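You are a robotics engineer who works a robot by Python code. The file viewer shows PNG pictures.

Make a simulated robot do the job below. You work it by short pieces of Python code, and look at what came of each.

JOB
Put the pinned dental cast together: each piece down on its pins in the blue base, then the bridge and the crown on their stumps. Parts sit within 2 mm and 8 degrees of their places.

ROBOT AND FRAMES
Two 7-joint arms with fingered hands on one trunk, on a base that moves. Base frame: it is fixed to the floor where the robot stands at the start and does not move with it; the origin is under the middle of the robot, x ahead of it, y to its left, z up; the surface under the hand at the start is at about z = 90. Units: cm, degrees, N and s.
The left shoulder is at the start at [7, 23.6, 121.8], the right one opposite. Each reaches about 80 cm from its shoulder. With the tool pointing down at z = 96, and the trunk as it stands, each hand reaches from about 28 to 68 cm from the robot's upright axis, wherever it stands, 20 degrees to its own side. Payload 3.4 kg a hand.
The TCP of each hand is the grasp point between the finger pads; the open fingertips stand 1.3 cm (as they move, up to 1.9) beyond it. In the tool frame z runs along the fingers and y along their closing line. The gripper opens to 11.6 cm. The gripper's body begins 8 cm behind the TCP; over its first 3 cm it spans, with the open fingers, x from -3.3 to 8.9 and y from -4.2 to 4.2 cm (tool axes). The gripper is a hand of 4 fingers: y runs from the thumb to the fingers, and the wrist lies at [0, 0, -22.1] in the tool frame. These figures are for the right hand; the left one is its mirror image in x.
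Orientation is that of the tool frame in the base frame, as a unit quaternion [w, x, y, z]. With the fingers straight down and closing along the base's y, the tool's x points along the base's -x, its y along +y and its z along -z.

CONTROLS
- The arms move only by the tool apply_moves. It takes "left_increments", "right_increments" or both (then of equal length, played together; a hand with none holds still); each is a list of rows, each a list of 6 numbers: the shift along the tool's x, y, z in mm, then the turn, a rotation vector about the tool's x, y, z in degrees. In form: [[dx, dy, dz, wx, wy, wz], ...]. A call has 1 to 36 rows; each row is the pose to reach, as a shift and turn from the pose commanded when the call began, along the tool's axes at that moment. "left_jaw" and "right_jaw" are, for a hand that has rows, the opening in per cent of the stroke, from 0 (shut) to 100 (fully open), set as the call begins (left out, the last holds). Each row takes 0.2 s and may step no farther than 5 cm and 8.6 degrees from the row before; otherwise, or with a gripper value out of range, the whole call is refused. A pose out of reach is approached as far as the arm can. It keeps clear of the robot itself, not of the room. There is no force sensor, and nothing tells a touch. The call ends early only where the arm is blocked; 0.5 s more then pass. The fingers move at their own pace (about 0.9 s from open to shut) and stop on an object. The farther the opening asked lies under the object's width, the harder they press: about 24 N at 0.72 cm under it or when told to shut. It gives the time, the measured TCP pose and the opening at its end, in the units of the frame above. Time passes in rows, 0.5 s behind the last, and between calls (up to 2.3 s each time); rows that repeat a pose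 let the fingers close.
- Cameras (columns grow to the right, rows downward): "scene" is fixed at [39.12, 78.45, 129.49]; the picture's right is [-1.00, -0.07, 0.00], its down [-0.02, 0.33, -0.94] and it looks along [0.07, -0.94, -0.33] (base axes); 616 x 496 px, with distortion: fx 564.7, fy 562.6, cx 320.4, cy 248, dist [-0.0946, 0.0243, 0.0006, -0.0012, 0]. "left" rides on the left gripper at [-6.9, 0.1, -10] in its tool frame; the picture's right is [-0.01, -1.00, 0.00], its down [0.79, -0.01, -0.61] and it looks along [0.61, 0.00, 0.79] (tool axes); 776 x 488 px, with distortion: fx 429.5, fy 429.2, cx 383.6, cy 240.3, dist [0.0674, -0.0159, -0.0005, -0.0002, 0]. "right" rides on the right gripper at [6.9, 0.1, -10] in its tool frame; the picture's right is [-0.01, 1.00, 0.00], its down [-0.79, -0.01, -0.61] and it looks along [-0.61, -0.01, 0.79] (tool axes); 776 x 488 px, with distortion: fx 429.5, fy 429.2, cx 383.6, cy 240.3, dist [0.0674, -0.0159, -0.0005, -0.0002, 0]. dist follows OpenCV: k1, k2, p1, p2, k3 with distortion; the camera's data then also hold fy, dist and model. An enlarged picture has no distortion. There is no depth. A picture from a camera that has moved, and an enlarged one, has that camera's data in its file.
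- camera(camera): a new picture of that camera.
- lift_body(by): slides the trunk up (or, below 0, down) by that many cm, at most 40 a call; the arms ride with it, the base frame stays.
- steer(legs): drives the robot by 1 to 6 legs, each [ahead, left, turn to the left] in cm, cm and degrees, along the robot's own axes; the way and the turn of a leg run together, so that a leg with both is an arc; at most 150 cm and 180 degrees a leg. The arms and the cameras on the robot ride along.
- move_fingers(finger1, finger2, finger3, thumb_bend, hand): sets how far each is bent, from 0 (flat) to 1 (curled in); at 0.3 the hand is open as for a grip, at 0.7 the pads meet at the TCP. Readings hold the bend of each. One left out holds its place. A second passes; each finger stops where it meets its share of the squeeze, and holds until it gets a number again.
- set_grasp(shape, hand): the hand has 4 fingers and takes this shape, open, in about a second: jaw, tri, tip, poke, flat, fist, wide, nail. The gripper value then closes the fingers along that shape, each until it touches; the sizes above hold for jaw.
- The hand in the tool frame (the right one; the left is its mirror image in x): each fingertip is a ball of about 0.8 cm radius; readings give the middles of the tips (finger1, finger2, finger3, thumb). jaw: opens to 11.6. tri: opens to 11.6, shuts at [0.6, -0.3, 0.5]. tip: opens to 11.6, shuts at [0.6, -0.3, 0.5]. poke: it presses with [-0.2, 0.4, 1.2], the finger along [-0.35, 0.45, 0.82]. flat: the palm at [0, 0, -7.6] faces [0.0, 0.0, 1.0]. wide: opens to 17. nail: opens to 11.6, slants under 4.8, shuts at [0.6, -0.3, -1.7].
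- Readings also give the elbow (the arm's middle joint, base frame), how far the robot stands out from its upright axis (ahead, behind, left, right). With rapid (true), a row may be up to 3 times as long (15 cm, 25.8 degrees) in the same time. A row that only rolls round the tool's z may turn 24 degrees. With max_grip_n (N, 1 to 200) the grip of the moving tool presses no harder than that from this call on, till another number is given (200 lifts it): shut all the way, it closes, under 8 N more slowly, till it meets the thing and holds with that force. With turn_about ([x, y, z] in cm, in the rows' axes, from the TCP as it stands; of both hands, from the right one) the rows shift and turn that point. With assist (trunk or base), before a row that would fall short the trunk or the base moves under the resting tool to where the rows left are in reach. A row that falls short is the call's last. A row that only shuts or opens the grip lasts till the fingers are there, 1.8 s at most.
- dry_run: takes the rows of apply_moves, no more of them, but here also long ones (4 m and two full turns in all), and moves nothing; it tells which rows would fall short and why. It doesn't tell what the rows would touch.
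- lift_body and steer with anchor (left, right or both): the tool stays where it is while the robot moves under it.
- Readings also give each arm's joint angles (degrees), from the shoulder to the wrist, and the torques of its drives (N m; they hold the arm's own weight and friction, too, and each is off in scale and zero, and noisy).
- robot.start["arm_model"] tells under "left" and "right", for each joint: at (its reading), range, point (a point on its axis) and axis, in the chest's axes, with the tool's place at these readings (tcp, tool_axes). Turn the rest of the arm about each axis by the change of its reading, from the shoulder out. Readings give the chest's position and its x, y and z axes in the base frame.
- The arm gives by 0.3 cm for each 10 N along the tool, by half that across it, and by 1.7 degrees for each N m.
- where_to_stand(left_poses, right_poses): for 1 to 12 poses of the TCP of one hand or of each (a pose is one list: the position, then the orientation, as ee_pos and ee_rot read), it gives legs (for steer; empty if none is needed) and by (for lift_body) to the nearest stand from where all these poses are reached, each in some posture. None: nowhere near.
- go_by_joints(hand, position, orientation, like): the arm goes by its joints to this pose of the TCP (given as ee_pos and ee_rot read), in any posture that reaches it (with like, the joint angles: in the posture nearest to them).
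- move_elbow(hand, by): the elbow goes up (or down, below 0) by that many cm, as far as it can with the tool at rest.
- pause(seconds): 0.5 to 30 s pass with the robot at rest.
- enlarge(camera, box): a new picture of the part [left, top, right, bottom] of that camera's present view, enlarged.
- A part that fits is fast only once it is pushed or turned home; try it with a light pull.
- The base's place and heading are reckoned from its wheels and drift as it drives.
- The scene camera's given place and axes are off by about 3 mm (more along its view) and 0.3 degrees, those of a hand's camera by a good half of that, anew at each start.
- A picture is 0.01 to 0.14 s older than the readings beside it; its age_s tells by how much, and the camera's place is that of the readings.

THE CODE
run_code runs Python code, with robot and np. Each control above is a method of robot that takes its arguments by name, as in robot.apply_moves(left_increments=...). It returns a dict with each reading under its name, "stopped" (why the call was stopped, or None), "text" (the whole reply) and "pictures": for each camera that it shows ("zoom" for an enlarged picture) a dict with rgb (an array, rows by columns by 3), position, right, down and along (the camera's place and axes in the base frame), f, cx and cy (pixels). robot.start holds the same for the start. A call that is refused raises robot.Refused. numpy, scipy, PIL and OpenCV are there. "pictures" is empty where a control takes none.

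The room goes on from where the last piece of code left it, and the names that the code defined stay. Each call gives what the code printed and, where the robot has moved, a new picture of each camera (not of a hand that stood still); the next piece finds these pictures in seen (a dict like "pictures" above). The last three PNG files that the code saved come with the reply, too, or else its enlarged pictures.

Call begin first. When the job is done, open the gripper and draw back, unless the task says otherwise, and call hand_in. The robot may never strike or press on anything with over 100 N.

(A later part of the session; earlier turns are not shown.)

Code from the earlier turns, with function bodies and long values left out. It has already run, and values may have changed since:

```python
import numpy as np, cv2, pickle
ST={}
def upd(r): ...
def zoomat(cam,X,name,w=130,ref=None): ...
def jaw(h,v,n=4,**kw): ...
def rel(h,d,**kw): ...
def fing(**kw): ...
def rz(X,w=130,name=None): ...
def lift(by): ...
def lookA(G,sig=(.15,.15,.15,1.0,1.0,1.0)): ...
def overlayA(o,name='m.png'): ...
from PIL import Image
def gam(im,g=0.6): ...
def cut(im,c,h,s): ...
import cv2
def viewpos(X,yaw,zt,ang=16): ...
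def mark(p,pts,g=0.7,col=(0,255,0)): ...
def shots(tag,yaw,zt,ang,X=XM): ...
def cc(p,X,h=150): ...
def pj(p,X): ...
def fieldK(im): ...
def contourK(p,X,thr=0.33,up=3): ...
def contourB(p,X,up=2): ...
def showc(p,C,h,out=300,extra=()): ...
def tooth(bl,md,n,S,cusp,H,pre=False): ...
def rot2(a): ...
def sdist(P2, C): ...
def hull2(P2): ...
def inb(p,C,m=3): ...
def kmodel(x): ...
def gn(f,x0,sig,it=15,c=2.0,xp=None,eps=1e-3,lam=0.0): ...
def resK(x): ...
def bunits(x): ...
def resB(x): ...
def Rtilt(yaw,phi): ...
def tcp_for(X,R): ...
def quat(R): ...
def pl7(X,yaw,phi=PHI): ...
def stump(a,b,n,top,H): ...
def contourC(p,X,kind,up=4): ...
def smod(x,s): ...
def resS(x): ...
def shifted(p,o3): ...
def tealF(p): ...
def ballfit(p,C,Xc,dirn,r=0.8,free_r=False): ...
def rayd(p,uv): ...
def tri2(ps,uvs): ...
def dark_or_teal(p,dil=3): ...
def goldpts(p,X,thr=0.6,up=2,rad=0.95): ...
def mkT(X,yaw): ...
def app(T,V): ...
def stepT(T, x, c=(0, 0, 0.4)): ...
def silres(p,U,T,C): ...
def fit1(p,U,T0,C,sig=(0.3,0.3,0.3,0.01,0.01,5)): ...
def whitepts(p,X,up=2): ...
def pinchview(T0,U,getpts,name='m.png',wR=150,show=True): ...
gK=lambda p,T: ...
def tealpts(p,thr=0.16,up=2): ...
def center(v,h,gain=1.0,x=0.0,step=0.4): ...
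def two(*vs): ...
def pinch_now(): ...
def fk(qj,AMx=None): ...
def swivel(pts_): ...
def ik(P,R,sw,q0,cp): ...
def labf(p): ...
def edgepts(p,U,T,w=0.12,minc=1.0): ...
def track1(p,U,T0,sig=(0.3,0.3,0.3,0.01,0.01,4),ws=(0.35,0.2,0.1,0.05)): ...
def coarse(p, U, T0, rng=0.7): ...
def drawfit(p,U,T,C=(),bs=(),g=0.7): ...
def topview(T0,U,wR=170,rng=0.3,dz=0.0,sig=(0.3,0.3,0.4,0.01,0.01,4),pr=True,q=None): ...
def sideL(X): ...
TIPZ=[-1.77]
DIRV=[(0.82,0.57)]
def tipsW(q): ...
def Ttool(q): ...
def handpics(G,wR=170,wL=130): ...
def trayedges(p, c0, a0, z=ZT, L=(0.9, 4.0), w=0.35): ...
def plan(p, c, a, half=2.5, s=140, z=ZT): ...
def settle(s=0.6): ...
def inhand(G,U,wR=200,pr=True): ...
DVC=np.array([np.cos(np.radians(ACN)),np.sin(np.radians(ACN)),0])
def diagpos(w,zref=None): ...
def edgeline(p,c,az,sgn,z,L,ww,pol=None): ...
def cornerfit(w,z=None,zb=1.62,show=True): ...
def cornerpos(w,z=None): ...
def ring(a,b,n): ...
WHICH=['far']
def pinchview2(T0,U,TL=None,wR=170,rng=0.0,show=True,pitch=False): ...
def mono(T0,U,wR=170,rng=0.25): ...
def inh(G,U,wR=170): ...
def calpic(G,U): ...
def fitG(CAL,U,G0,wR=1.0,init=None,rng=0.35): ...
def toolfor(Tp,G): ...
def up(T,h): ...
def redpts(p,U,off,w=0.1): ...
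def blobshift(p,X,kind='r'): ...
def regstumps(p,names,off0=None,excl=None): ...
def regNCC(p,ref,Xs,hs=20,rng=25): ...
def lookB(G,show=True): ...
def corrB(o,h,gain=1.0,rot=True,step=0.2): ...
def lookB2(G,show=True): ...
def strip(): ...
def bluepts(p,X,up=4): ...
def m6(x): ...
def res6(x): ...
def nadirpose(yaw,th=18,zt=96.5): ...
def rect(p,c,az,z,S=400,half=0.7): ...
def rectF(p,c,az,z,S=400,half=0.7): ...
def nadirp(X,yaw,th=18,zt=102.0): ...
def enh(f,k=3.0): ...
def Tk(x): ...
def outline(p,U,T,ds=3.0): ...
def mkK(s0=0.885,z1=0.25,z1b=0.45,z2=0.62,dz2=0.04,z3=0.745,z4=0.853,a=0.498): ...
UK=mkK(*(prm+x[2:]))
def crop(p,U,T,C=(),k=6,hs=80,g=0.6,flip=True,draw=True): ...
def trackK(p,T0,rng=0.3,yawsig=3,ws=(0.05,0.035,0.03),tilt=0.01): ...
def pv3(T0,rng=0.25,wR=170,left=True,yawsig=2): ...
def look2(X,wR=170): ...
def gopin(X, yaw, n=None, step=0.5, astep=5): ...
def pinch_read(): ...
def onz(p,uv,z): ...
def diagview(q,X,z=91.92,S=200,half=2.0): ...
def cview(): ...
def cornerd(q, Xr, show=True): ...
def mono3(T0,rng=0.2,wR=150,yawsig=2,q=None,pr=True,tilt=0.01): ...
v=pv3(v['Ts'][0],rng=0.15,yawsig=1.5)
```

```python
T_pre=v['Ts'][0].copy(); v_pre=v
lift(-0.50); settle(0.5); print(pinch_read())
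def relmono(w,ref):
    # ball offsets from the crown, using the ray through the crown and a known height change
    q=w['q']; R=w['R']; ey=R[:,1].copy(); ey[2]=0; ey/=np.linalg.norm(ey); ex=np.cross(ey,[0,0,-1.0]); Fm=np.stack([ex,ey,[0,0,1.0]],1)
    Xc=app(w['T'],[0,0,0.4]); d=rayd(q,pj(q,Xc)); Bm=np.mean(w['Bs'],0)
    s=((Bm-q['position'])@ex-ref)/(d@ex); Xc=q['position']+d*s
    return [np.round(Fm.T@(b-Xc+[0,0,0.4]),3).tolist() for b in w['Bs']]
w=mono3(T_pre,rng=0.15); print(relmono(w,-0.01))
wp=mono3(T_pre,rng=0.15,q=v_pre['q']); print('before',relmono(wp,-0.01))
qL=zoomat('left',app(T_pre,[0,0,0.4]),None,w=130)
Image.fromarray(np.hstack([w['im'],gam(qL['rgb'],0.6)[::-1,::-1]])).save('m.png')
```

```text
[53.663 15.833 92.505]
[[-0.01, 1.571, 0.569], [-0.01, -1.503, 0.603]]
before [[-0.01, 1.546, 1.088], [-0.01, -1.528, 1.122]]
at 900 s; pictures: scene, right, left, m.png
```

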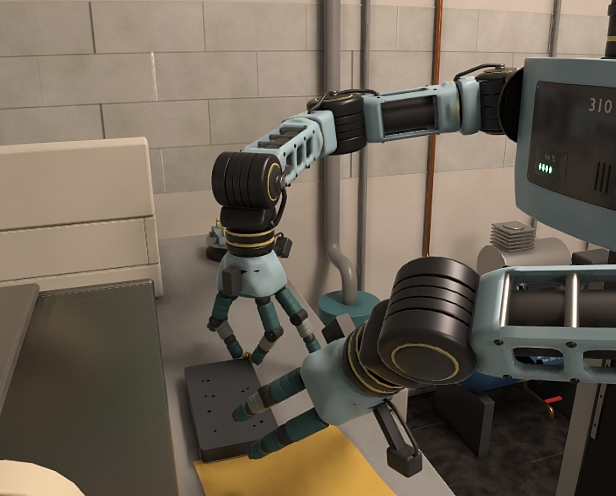

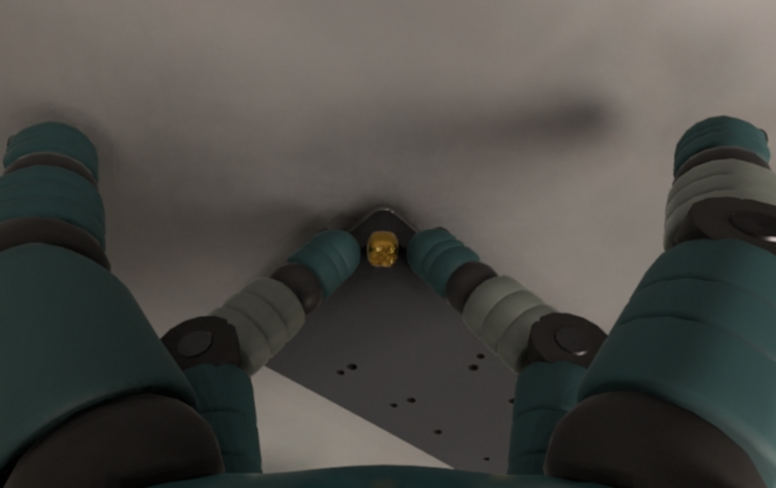

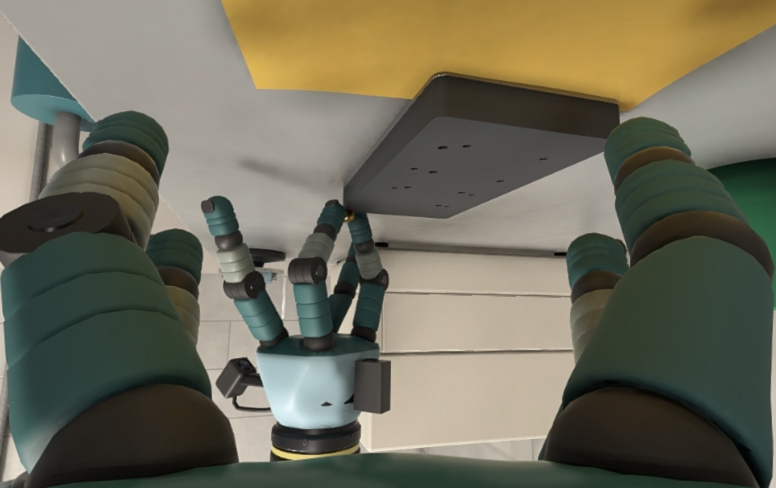

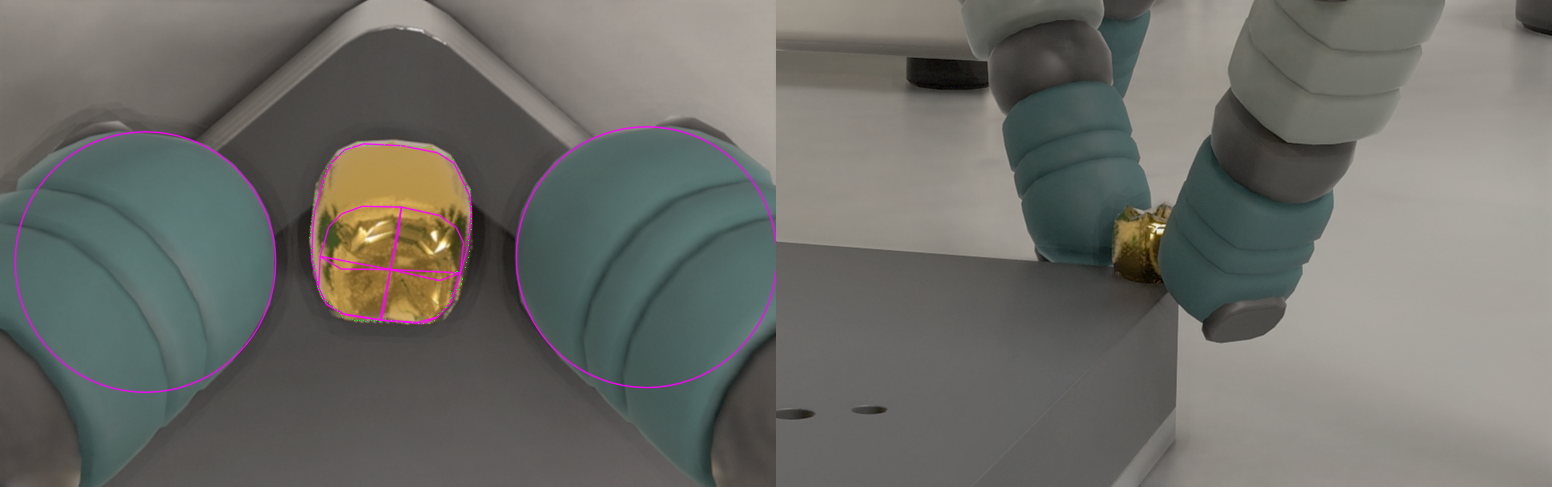

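```python
TC=mkT(T_pre[:3,3],157.0)
def chk():
    w=mono3(TC,rng=0.15,yawsig=0.3); print(relmono(w,-0.01))
    qL=zoomat('left',app(TC,[0,0,0.4]),None,w=130)
    Image.fromarray(np.hstack([w['im'],gam(qL['rgb'],0.6)[::-1,::-1]])).save('m.png'); return w
fing(finger2=0.664,finger3=0.660); w=chk()
```

```text
tips [[1.89, 7.96, -0.18], [-1.87, 1.52, 0.49], [-1.98, -1.4, 0.46], [1.93, -7.94, -0.17]] bend [0.14, 0.66, 0.66, 0.13] w 14.43
[[-0.01, 1.481, 0.573], [-0.01, -1.319, 0.604]]
at 901 s; pictures: scene, m.png
```

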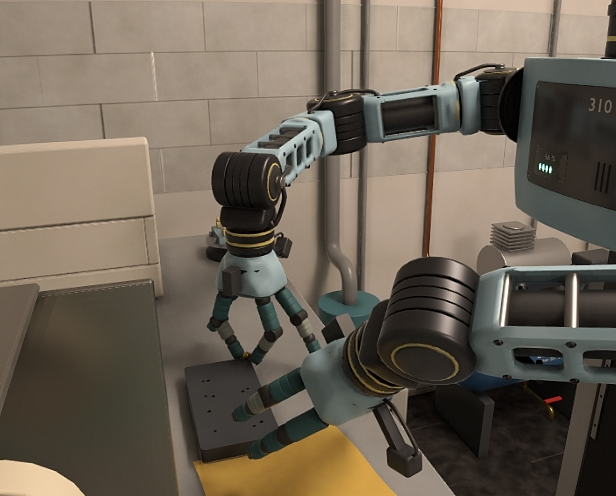

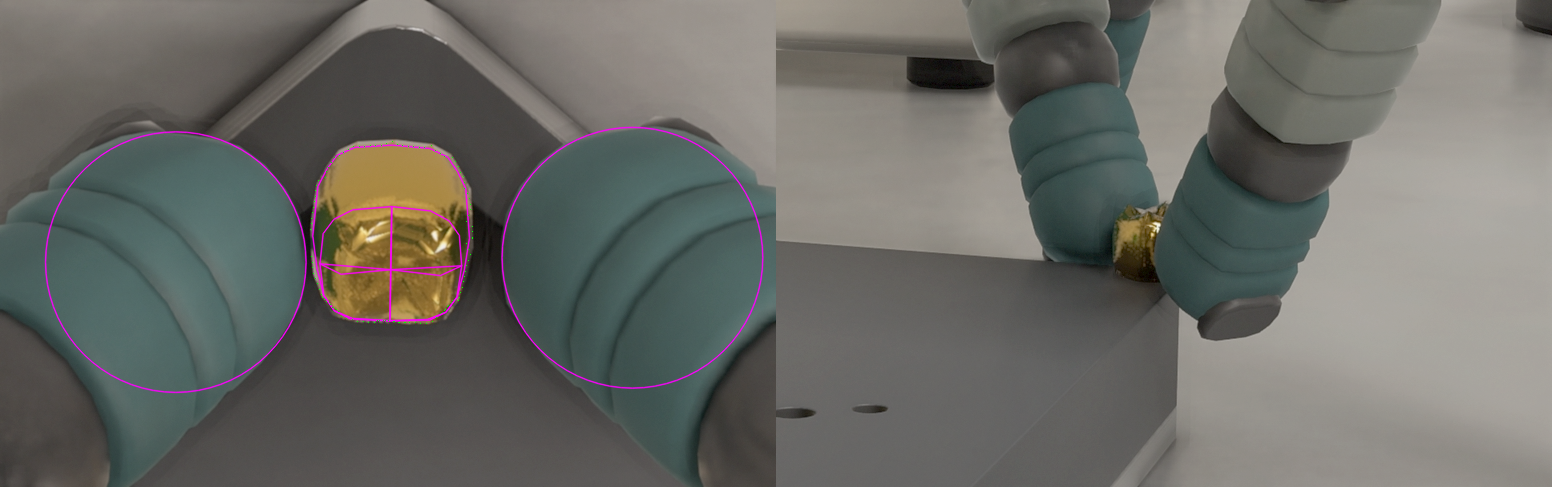

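```python
fing(finger2=0.675); w=chk()
```

```text
tips [[1.89, 7.96, -0.18], [-1.86, 1.19, 0.51], [-1.98, -1.4, 0.46], [1.93, -7.94, -0.17]] bend [0.14, 0.67, 0.66, 0.13] w 14.43
[[-0.01, 1.337, 0.575], [-0.01, -1.299, 0.609]]
at 902 s; pictures: scene, m.png
```

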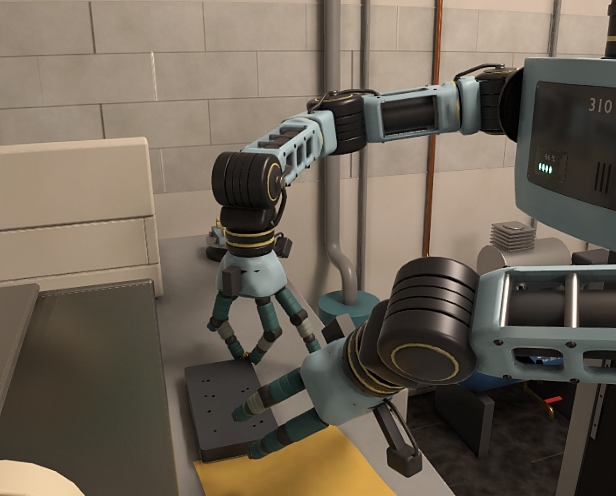

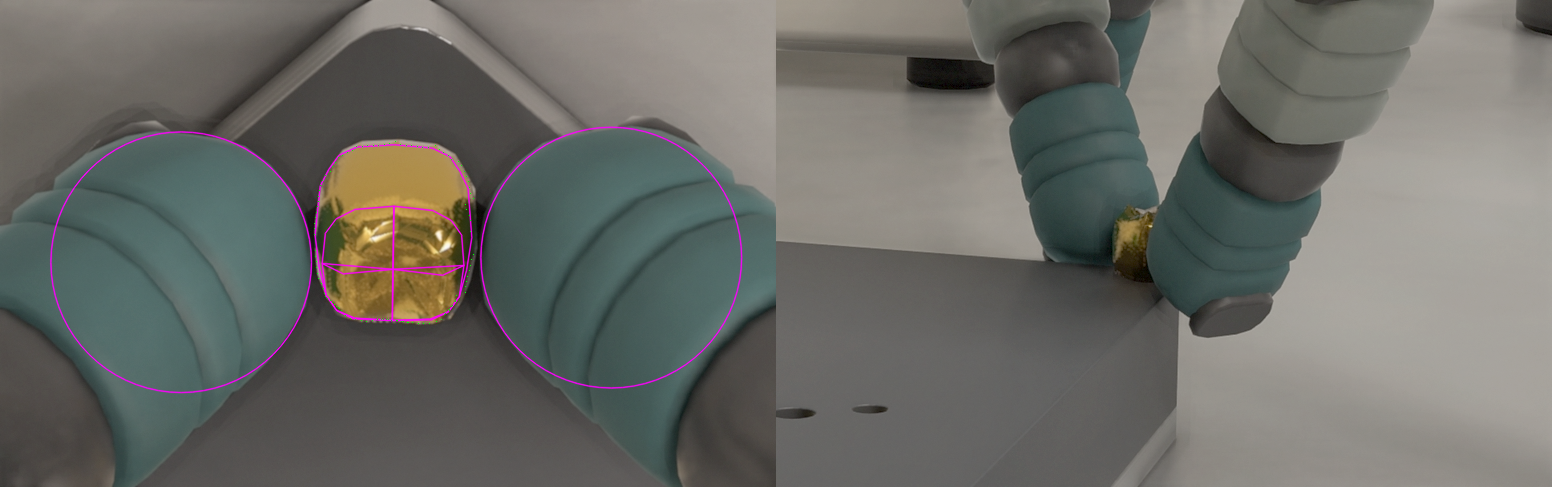

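```python
B2,B3=0.686,0.670
fing(finger2=B2,finger3=B3); w=chk()
```

```text
tips [[1.89, 7.96, -0.18], [-1.91, 1.1, 0.37], [-1.91, -1.36, 0.56], [1.93, -7.94, -0.17]] bend [0.14, 0.68, 0.67, 0.13] w 14.43
[[-0.01, 1.162, 0.605], [-0.01, -1.21, 0.558]]
at 903 s; pictures: scene, m.png
```

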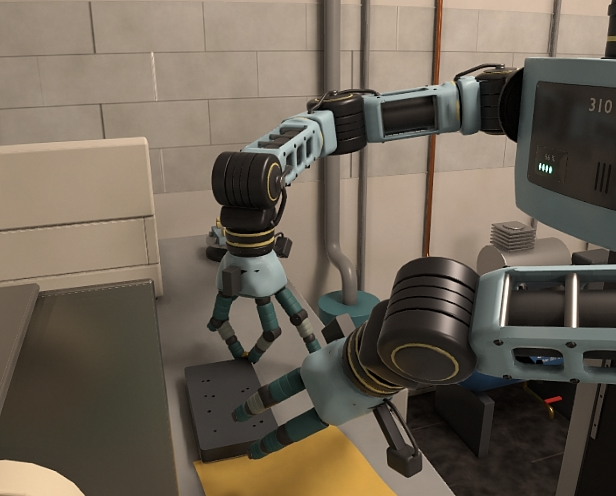

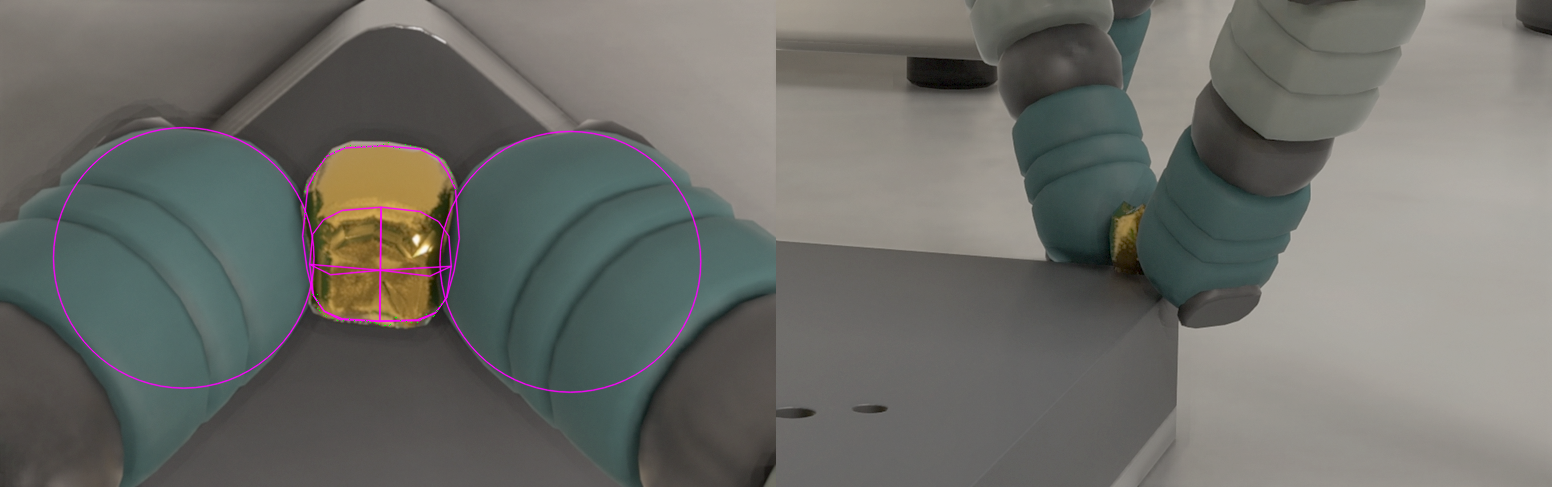

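```python
lift(0.15); settle(0.5); TC=up(TC,0.15); w=chk()
```

```text
[[-0.01, 1.329, 0.601], [-0.01, -1.258, 0.727]]
at 905 s; pictures: scene, m.png
```

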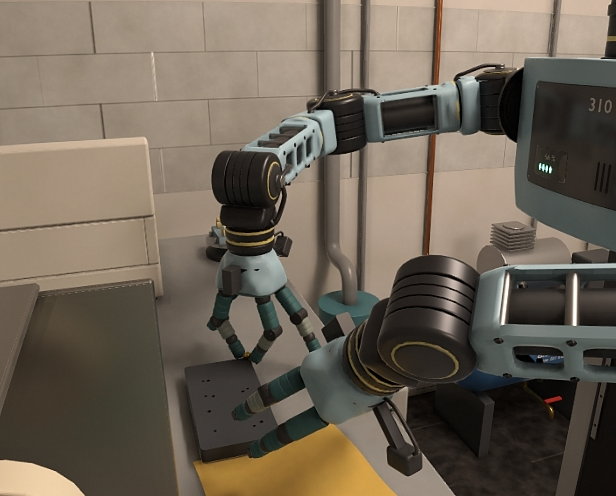

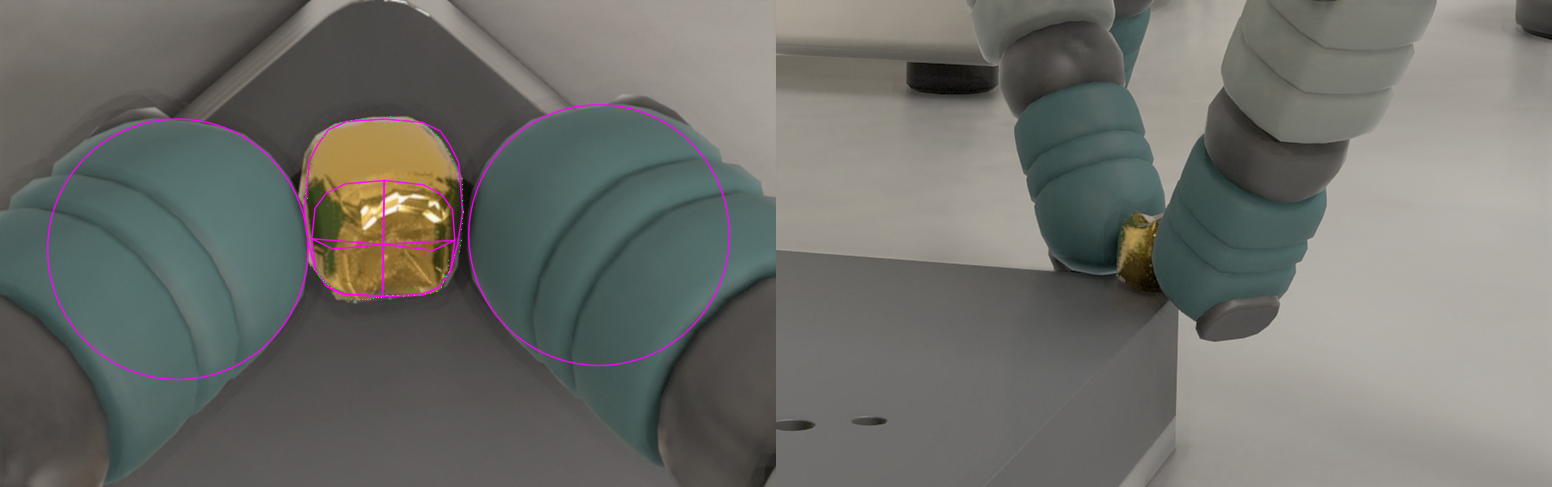

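```python
ims=[]
for i in range(4):
    settle(0.5); w=mono3(TC,rng=0.15,yawsig=0.3); print(relmono(w,-0.01),ST['right_fingertips'][1:3],ST['right_bend'])
    qL=zoomat('left',app(TC,[0,0,0.4]),None,w=130)
    ims.append(np.vstack([gam(w['q']['rgb'],0.7)[60:400,150:630],cv2.resize(gam(qL['rgb'],0.6)[::-1,::-1][170:340,260:500],None,fx=2,fy=2,interpolation=cv2.INTER_CUBIC)]))
Image.fromarray(np.hstack(ims)).save('m.png')
```

```text
[[-0.01, 1.269, 0.681], [-0.01, -1.234, 0.753]] [[-1.91, 1.06, 0.58], [-1.94, -1.4, 0.42]] [0.14, 0.67, 0.67, 0.13]
[[-0.01, 1.18, 0.741], [-0.01, -1.239, 0.659]] [[-1.96, 1.02, 0.45], [-1.9, -1.37, 0.53]] [0.14, 0.69, 0.66, 0.13]
[[-0.01, 1.239, 0.687], [-0.01, -1.186, 0.752]] [[-1.89, 1.17, 0.56], [-1.88, -1.2, 0.35]] [0.14, 0.67, 0.67, 0.13]
[[-0.01, 1.227, 0.764], [-0.01, -1.251, 0.725]] [[-1.88, 0.92, 0.42], [-1.88, -1.42, 0.52]] [0.14, 0.69, 0.66, 0.13]
at 907 s; pictures: scene, m.png
```

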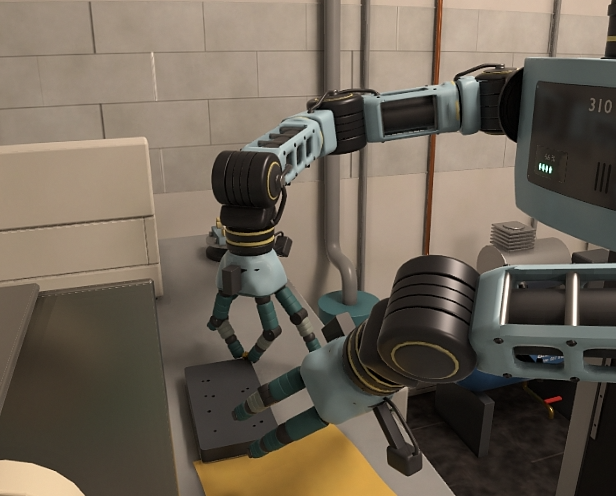

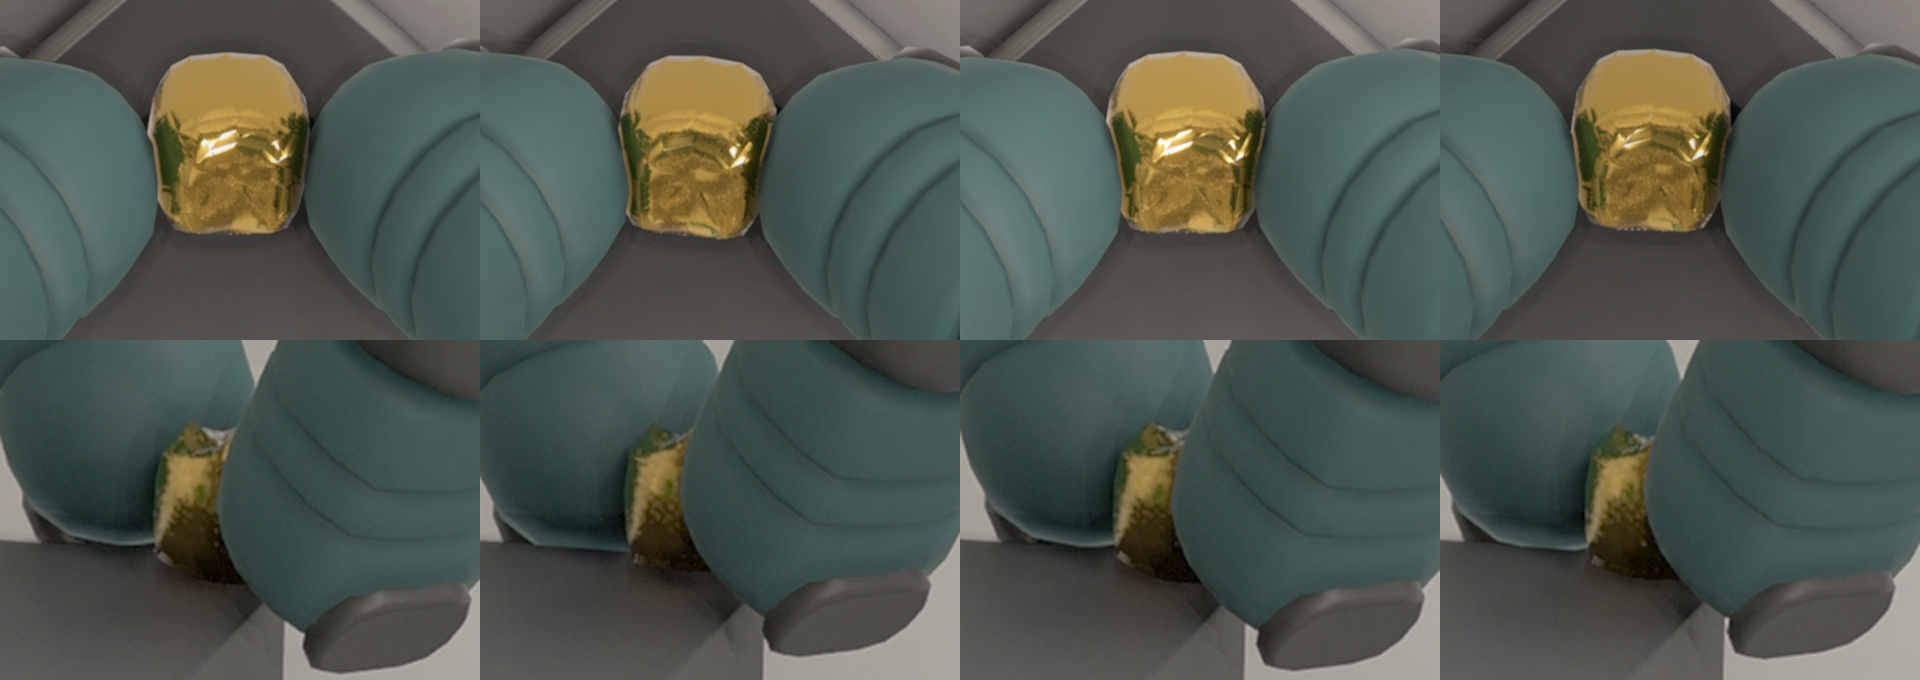

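```python
fing(finger2=0.660,finger3=0.648); TC=up(TC,-0.15); w=chk()
ww=dict(T=w['T'].copy(),q=w['q'],im=w['im']); _=cornerpos(ww); print(w['T'][:3,3])
```

```text
tips [[1.89, 7.96, -0.18], [-1.94, 1.36, 0.44], [-1.9, -1.63, 0.49], [1.93, -7.94, -0.17]] bend [0.14, 0.66, 0.64, 0.13] w 14.43
[[-0.01, 1.481, 0.788], [-0.01, -1.542, 0.758]]
{'bl': (np.float64(-0.054), 17.2, 12), 'br': (np.float64(0.126), 14.2, 19), 'tl': None, 'tr': None}
d 0.455 lat 0.026 yaw -0.8
[53.833 15.728 91.9  ]
at 908 s; pictures: scene, m.png
```

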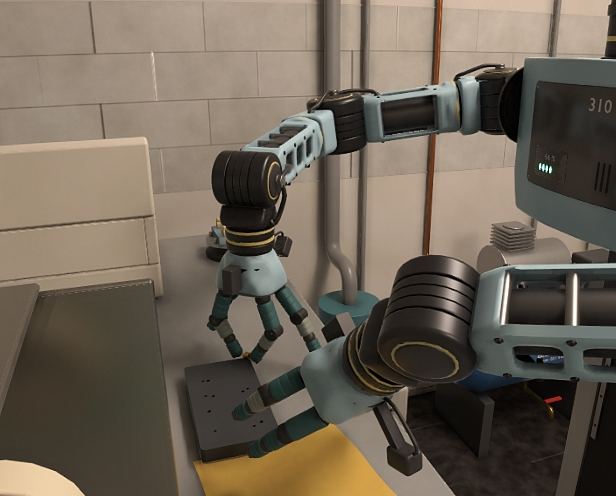

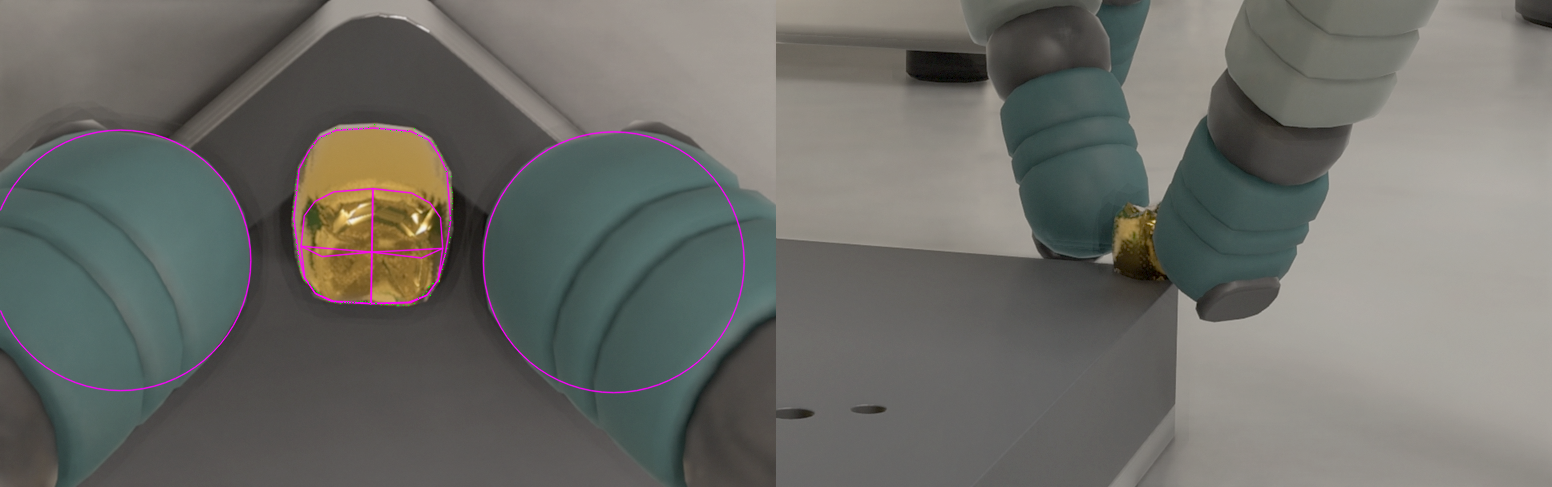

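```python
fing(finger2=0.63,finger3=0.62)
lift(0.6)
rel('right',[0,0,1.0],step=0.4,quiet=True); rel('right',[0,0,3.0],step=1.0,quiet=True)
upd(robot.set_grasp(shape='nail',hand='right'))
jaw('right',22,n=4,max_grip_n=6)
PIN=np.array([-1.9,0,-1.77]); TIPZ[0]=-1.77; DIRV[0]=(0.82,0.57)
jaw('right',14,n=3); print(pinch_read())
dz=91.92+3.0-pinch_read()[2]; rel('right',[0,0,dz],step=0.8,quiet=True)
rel('right',[0,0,-1.0],step=0.4,quiet=True); settle(0.5); print(pinch_read())
TC=mkT(np.array([53.83,15.73,91.92]),156.5)
v=pv3(TC,rng=0.2,yawsig=0.3)
```

```text
tips [[1.89, 7.96, -0.18], [-1.86, 1.75, 0.5], [-1.97, -1.97, 0.54], [1.93, -7.94, -0.17]] bend [0.14, 0.63, 0.62, 0.13] w 14.43
jaw 22 w 2.5 [[1.9, 2.14, -1.67], [-1.84, 2.03, -1.75], [-1.91, -2.05, -1.67], [1.92, -2.15, -1.72]] [0.66, 0.66, 0.66, 0.48] [53.06, 14.13, 97.67]
jaw 14 w 1.58 [[1.85, 1.65, -1.69], [-1.9, 1.7, -1.62], [-1.91, -1.65, -1.71], [1.93, -1.65, -1.69]] [0.7, 0.7, 0.7, 0.48] [53.06, 14.13, 97.67]
[53.757 15.893 99.445]
[53.617 15.723 93.915]
part [53.82 15.86 91.95] yaw 156.3 balls [[-0.088, 1.831, 1.958], [-0.144, -1.488, 1.958]] t 919.1
at 919 s; pictures: scene, right, left, m.png
```

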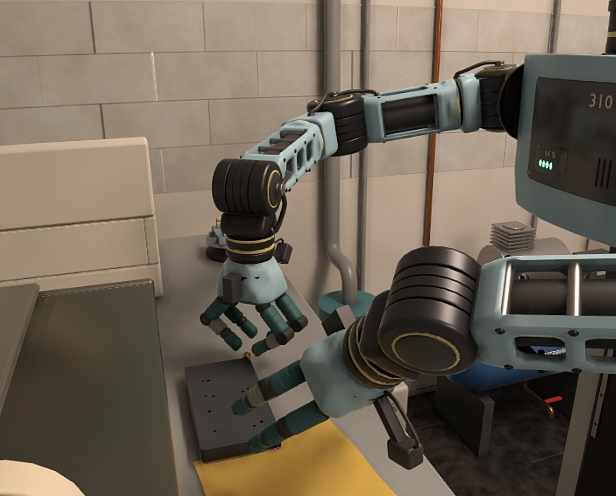

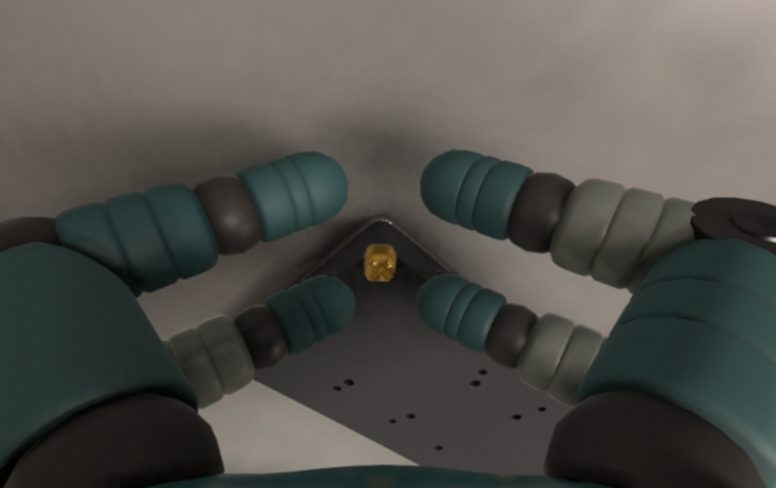

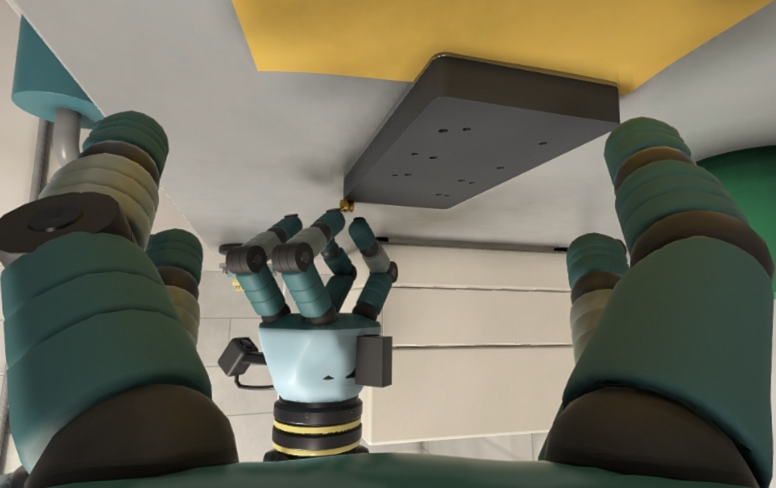

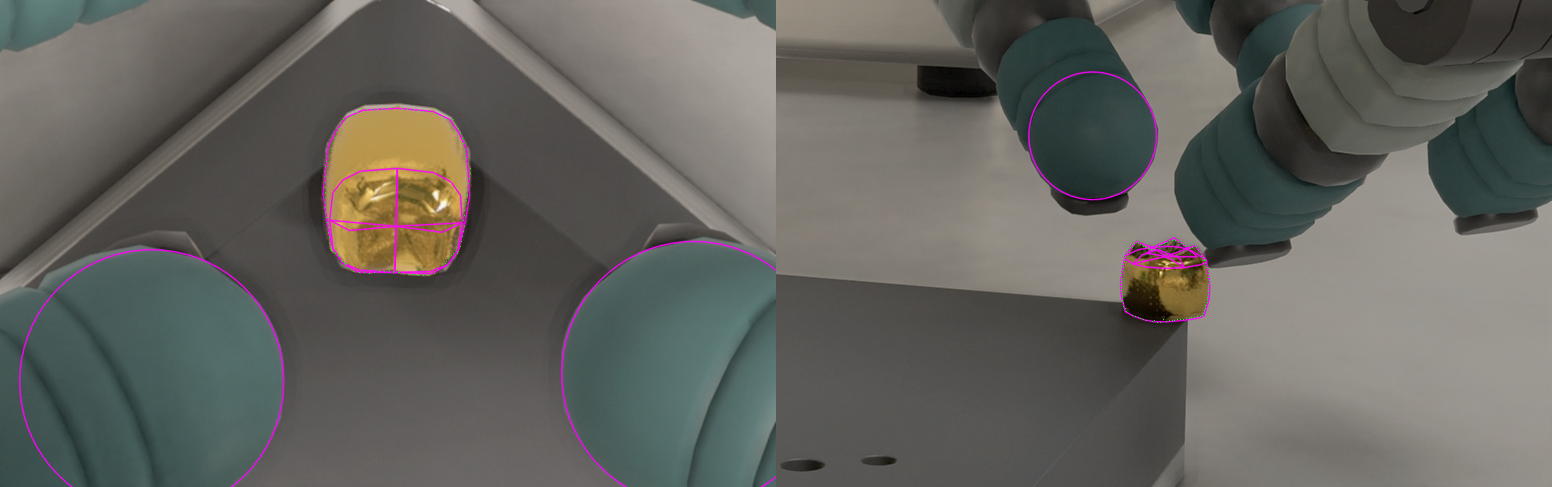

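```python
center(v,1.42,gain=0.55,x=0.0); settle(0.5); print(pinch_read())
v=pv3(v['Ts'][0],rng=0.2,yawsig=0.3)
```

```text
[53.827 15.773 93.495]
part [53.79 15.79 91.91] yaw 156.2 balls [[0.009, 1.604, 1.412], [-0.051, -1.735, 1.412]] t 920.4
at 920 s; pictures: scene, right, m.png
```

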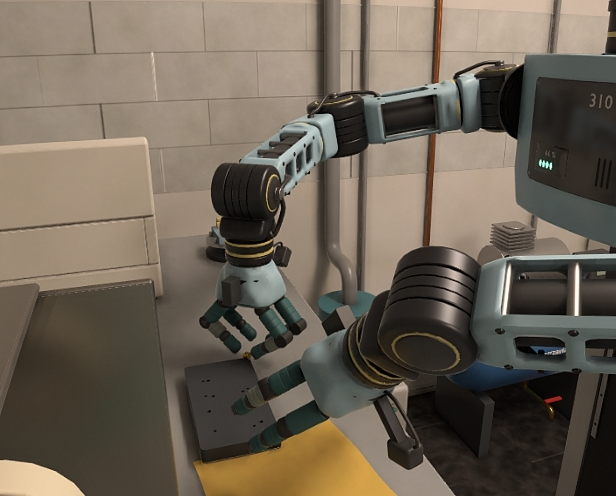

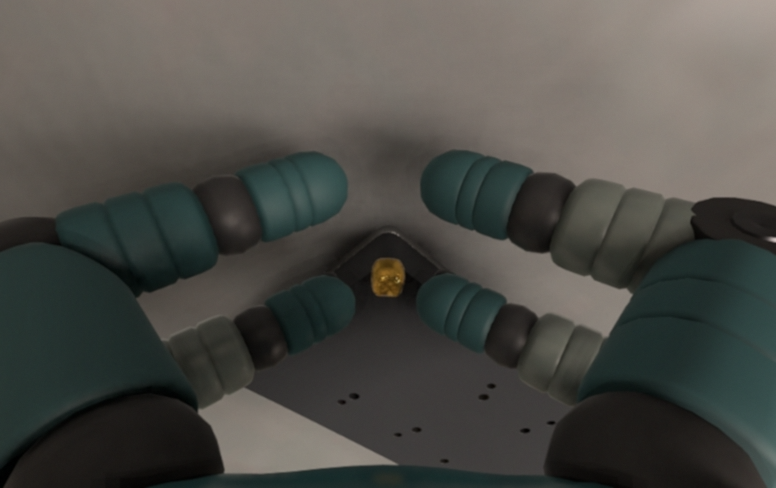

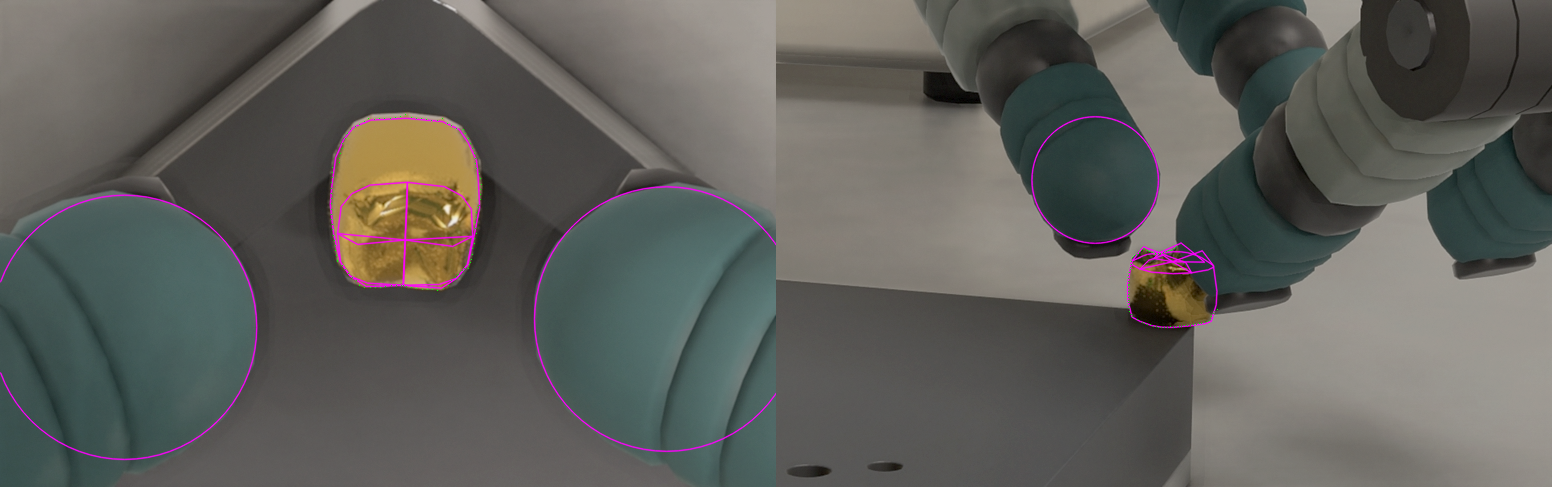

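```python
rel('right',v['F']@np.array([0,0.035,-0.1]),step=0.4,quiet=True); settle(0.5)
jaw('right',11,n=3); settle(0.5)
v=pv3(v['Ts'][0],rng=0.15,yawsig=0.3)
```

```text
jaw 11 w 1.32 [[1.93, 1.35, -1.72], [-1.91, 1.36, -1.8], [-1.89, -1.46, -1.81], [1.85, -1.56, -1.79]] [0.71, 0.71, 0.71, 0.48] [53.07, 13.97, 91.55]
part [53.8  15.79 91.92] yaw 156.0 balls [[-0.057, 1.474, 1.282], [-0.012, -1.486, 1.282]] t 922.8
at 923 s; pictures: scene, m.png
```

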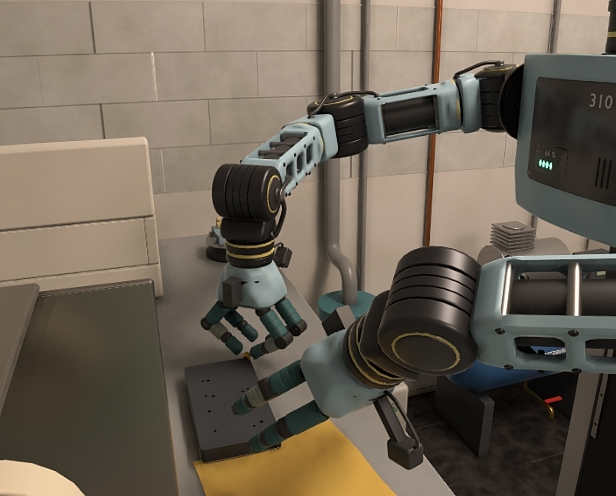

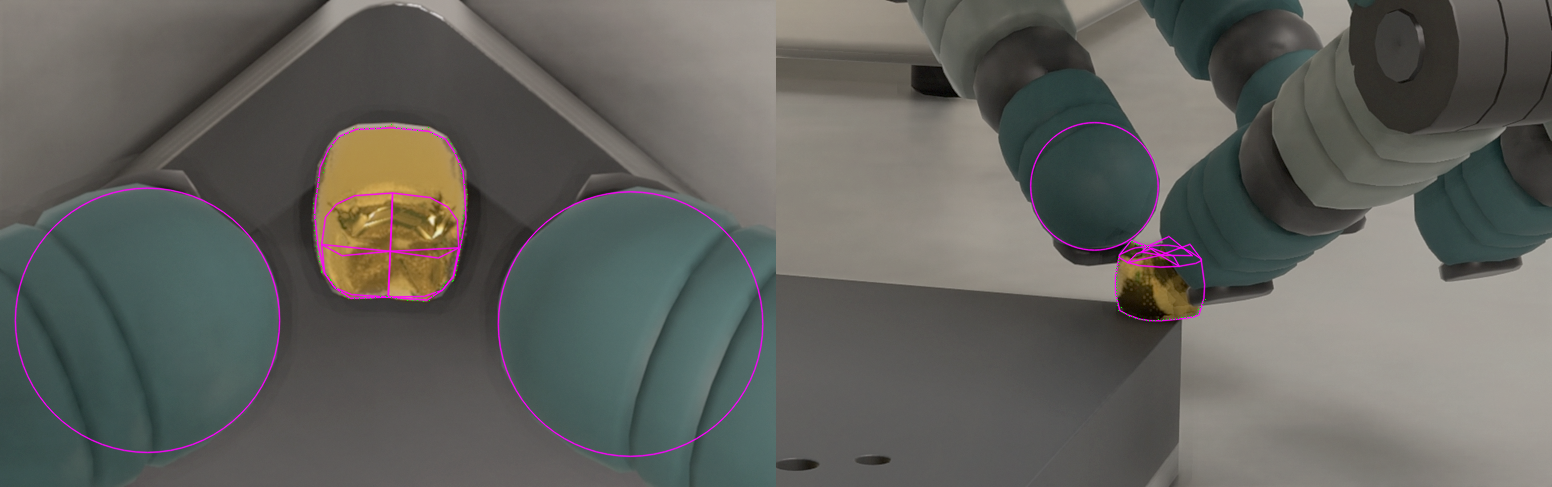

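```python
lift(-0.17); settle(0.5)
w=mono3(v['Ts'][0],rng=0.15,yawsig=0.3,wR=170); print(relmono(w,-0.03)); w_pre=w
jaw('right',0,n=6,max_grip_n=6)
Xr=pinch_read(); print(Xr); q,qL=look2(np.array([Xr[0],Xr[1],91.95]),wR=170); NG=[q]
```

```text
[[-0.03, 1.479, 1.126], [-0.03, -1.453, 1.09]]
jaw 0 w 0.0 [[1.85, 0.6, -1.82], [-1.87, 0.79, -1.78], [-1.89, -0.73, -1.69], [1.9, -0.58, -1.87]] [0.76, 0.75, 0.75, 0.54] [53.1, 13.95, 91.59]
[53.797 15.713 93.365]
at 926 s; pictures: scene, right, m.png
```

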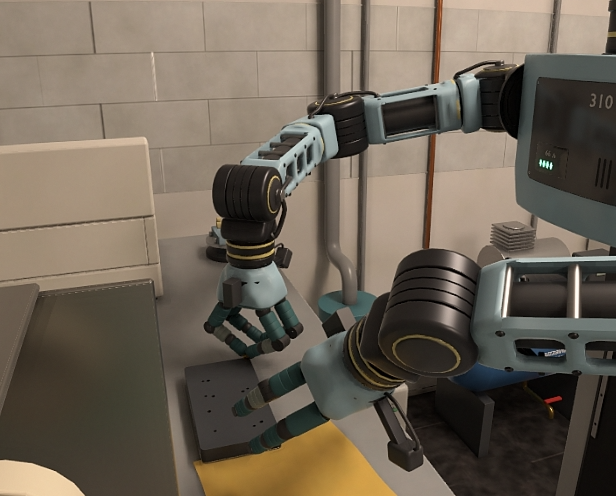

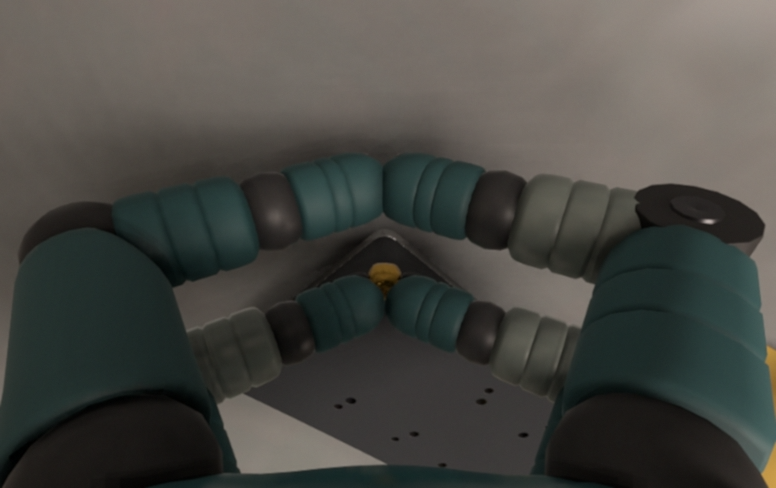

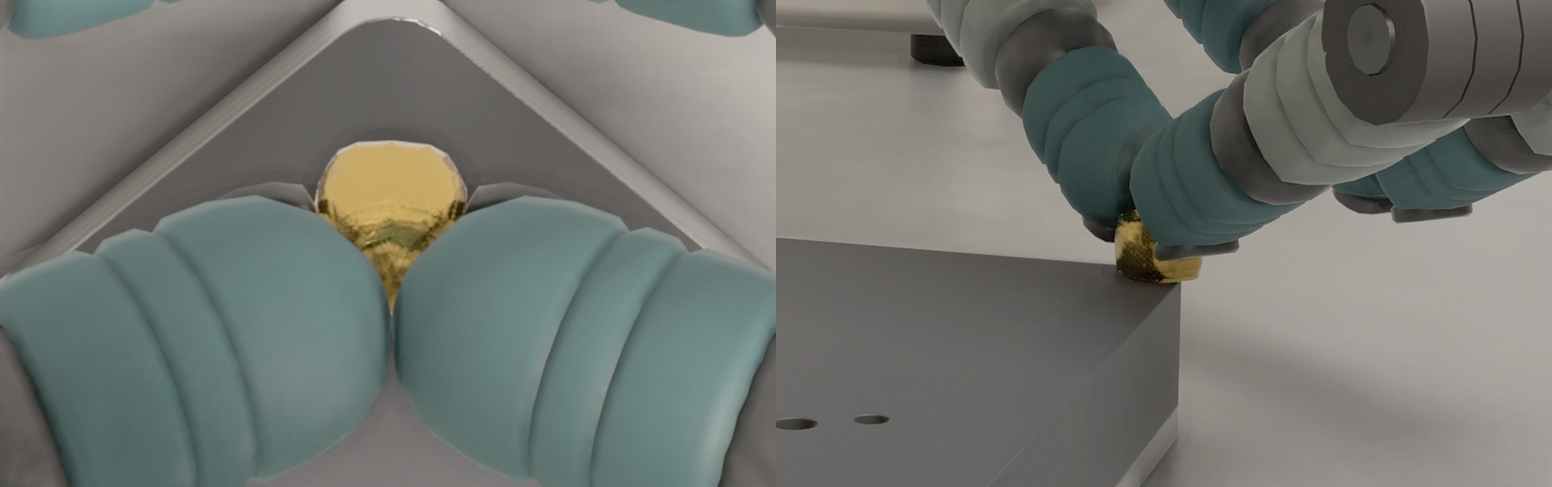

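```python
def fixq():
    r=robot.enlarge(camera='right',box=[320,240,450,322]); p=r['pictures']['zoom']; return p
NG=[fixq()]; NT=[ST['time']]
lift(0.22); NG.append(fixq()); NT.append(ST['time'])
gopin(pinch_now()-DVC*4.0,66.5,step=0.4); NG.append(fixq()); NT.append(ST['time'])
def stripN(idx,name='a.png'):
    ims=[]
    for i in idx:
        im=gam(NG[i]['rgb'],0.55)[60:400,240:540].copy(); im[::20,::4]=(0,255,255); cv2.putText(im,'%.0f'%NT[i],(5,20),0,0.6,(255,255,255),1); ims.append(im)
    Image.fromarray(np.hstack(ims)).save(name)
stripN(range(3)); print(pinch_read())
Xr=pinch_read(); q,qL=look2(np.array([Xr[0],Xr[1],91.95]),wR=170)
```

```text
[55.174 19.504 93.341]
at 929 s; pictures: scene, right, a.png, m.png
```

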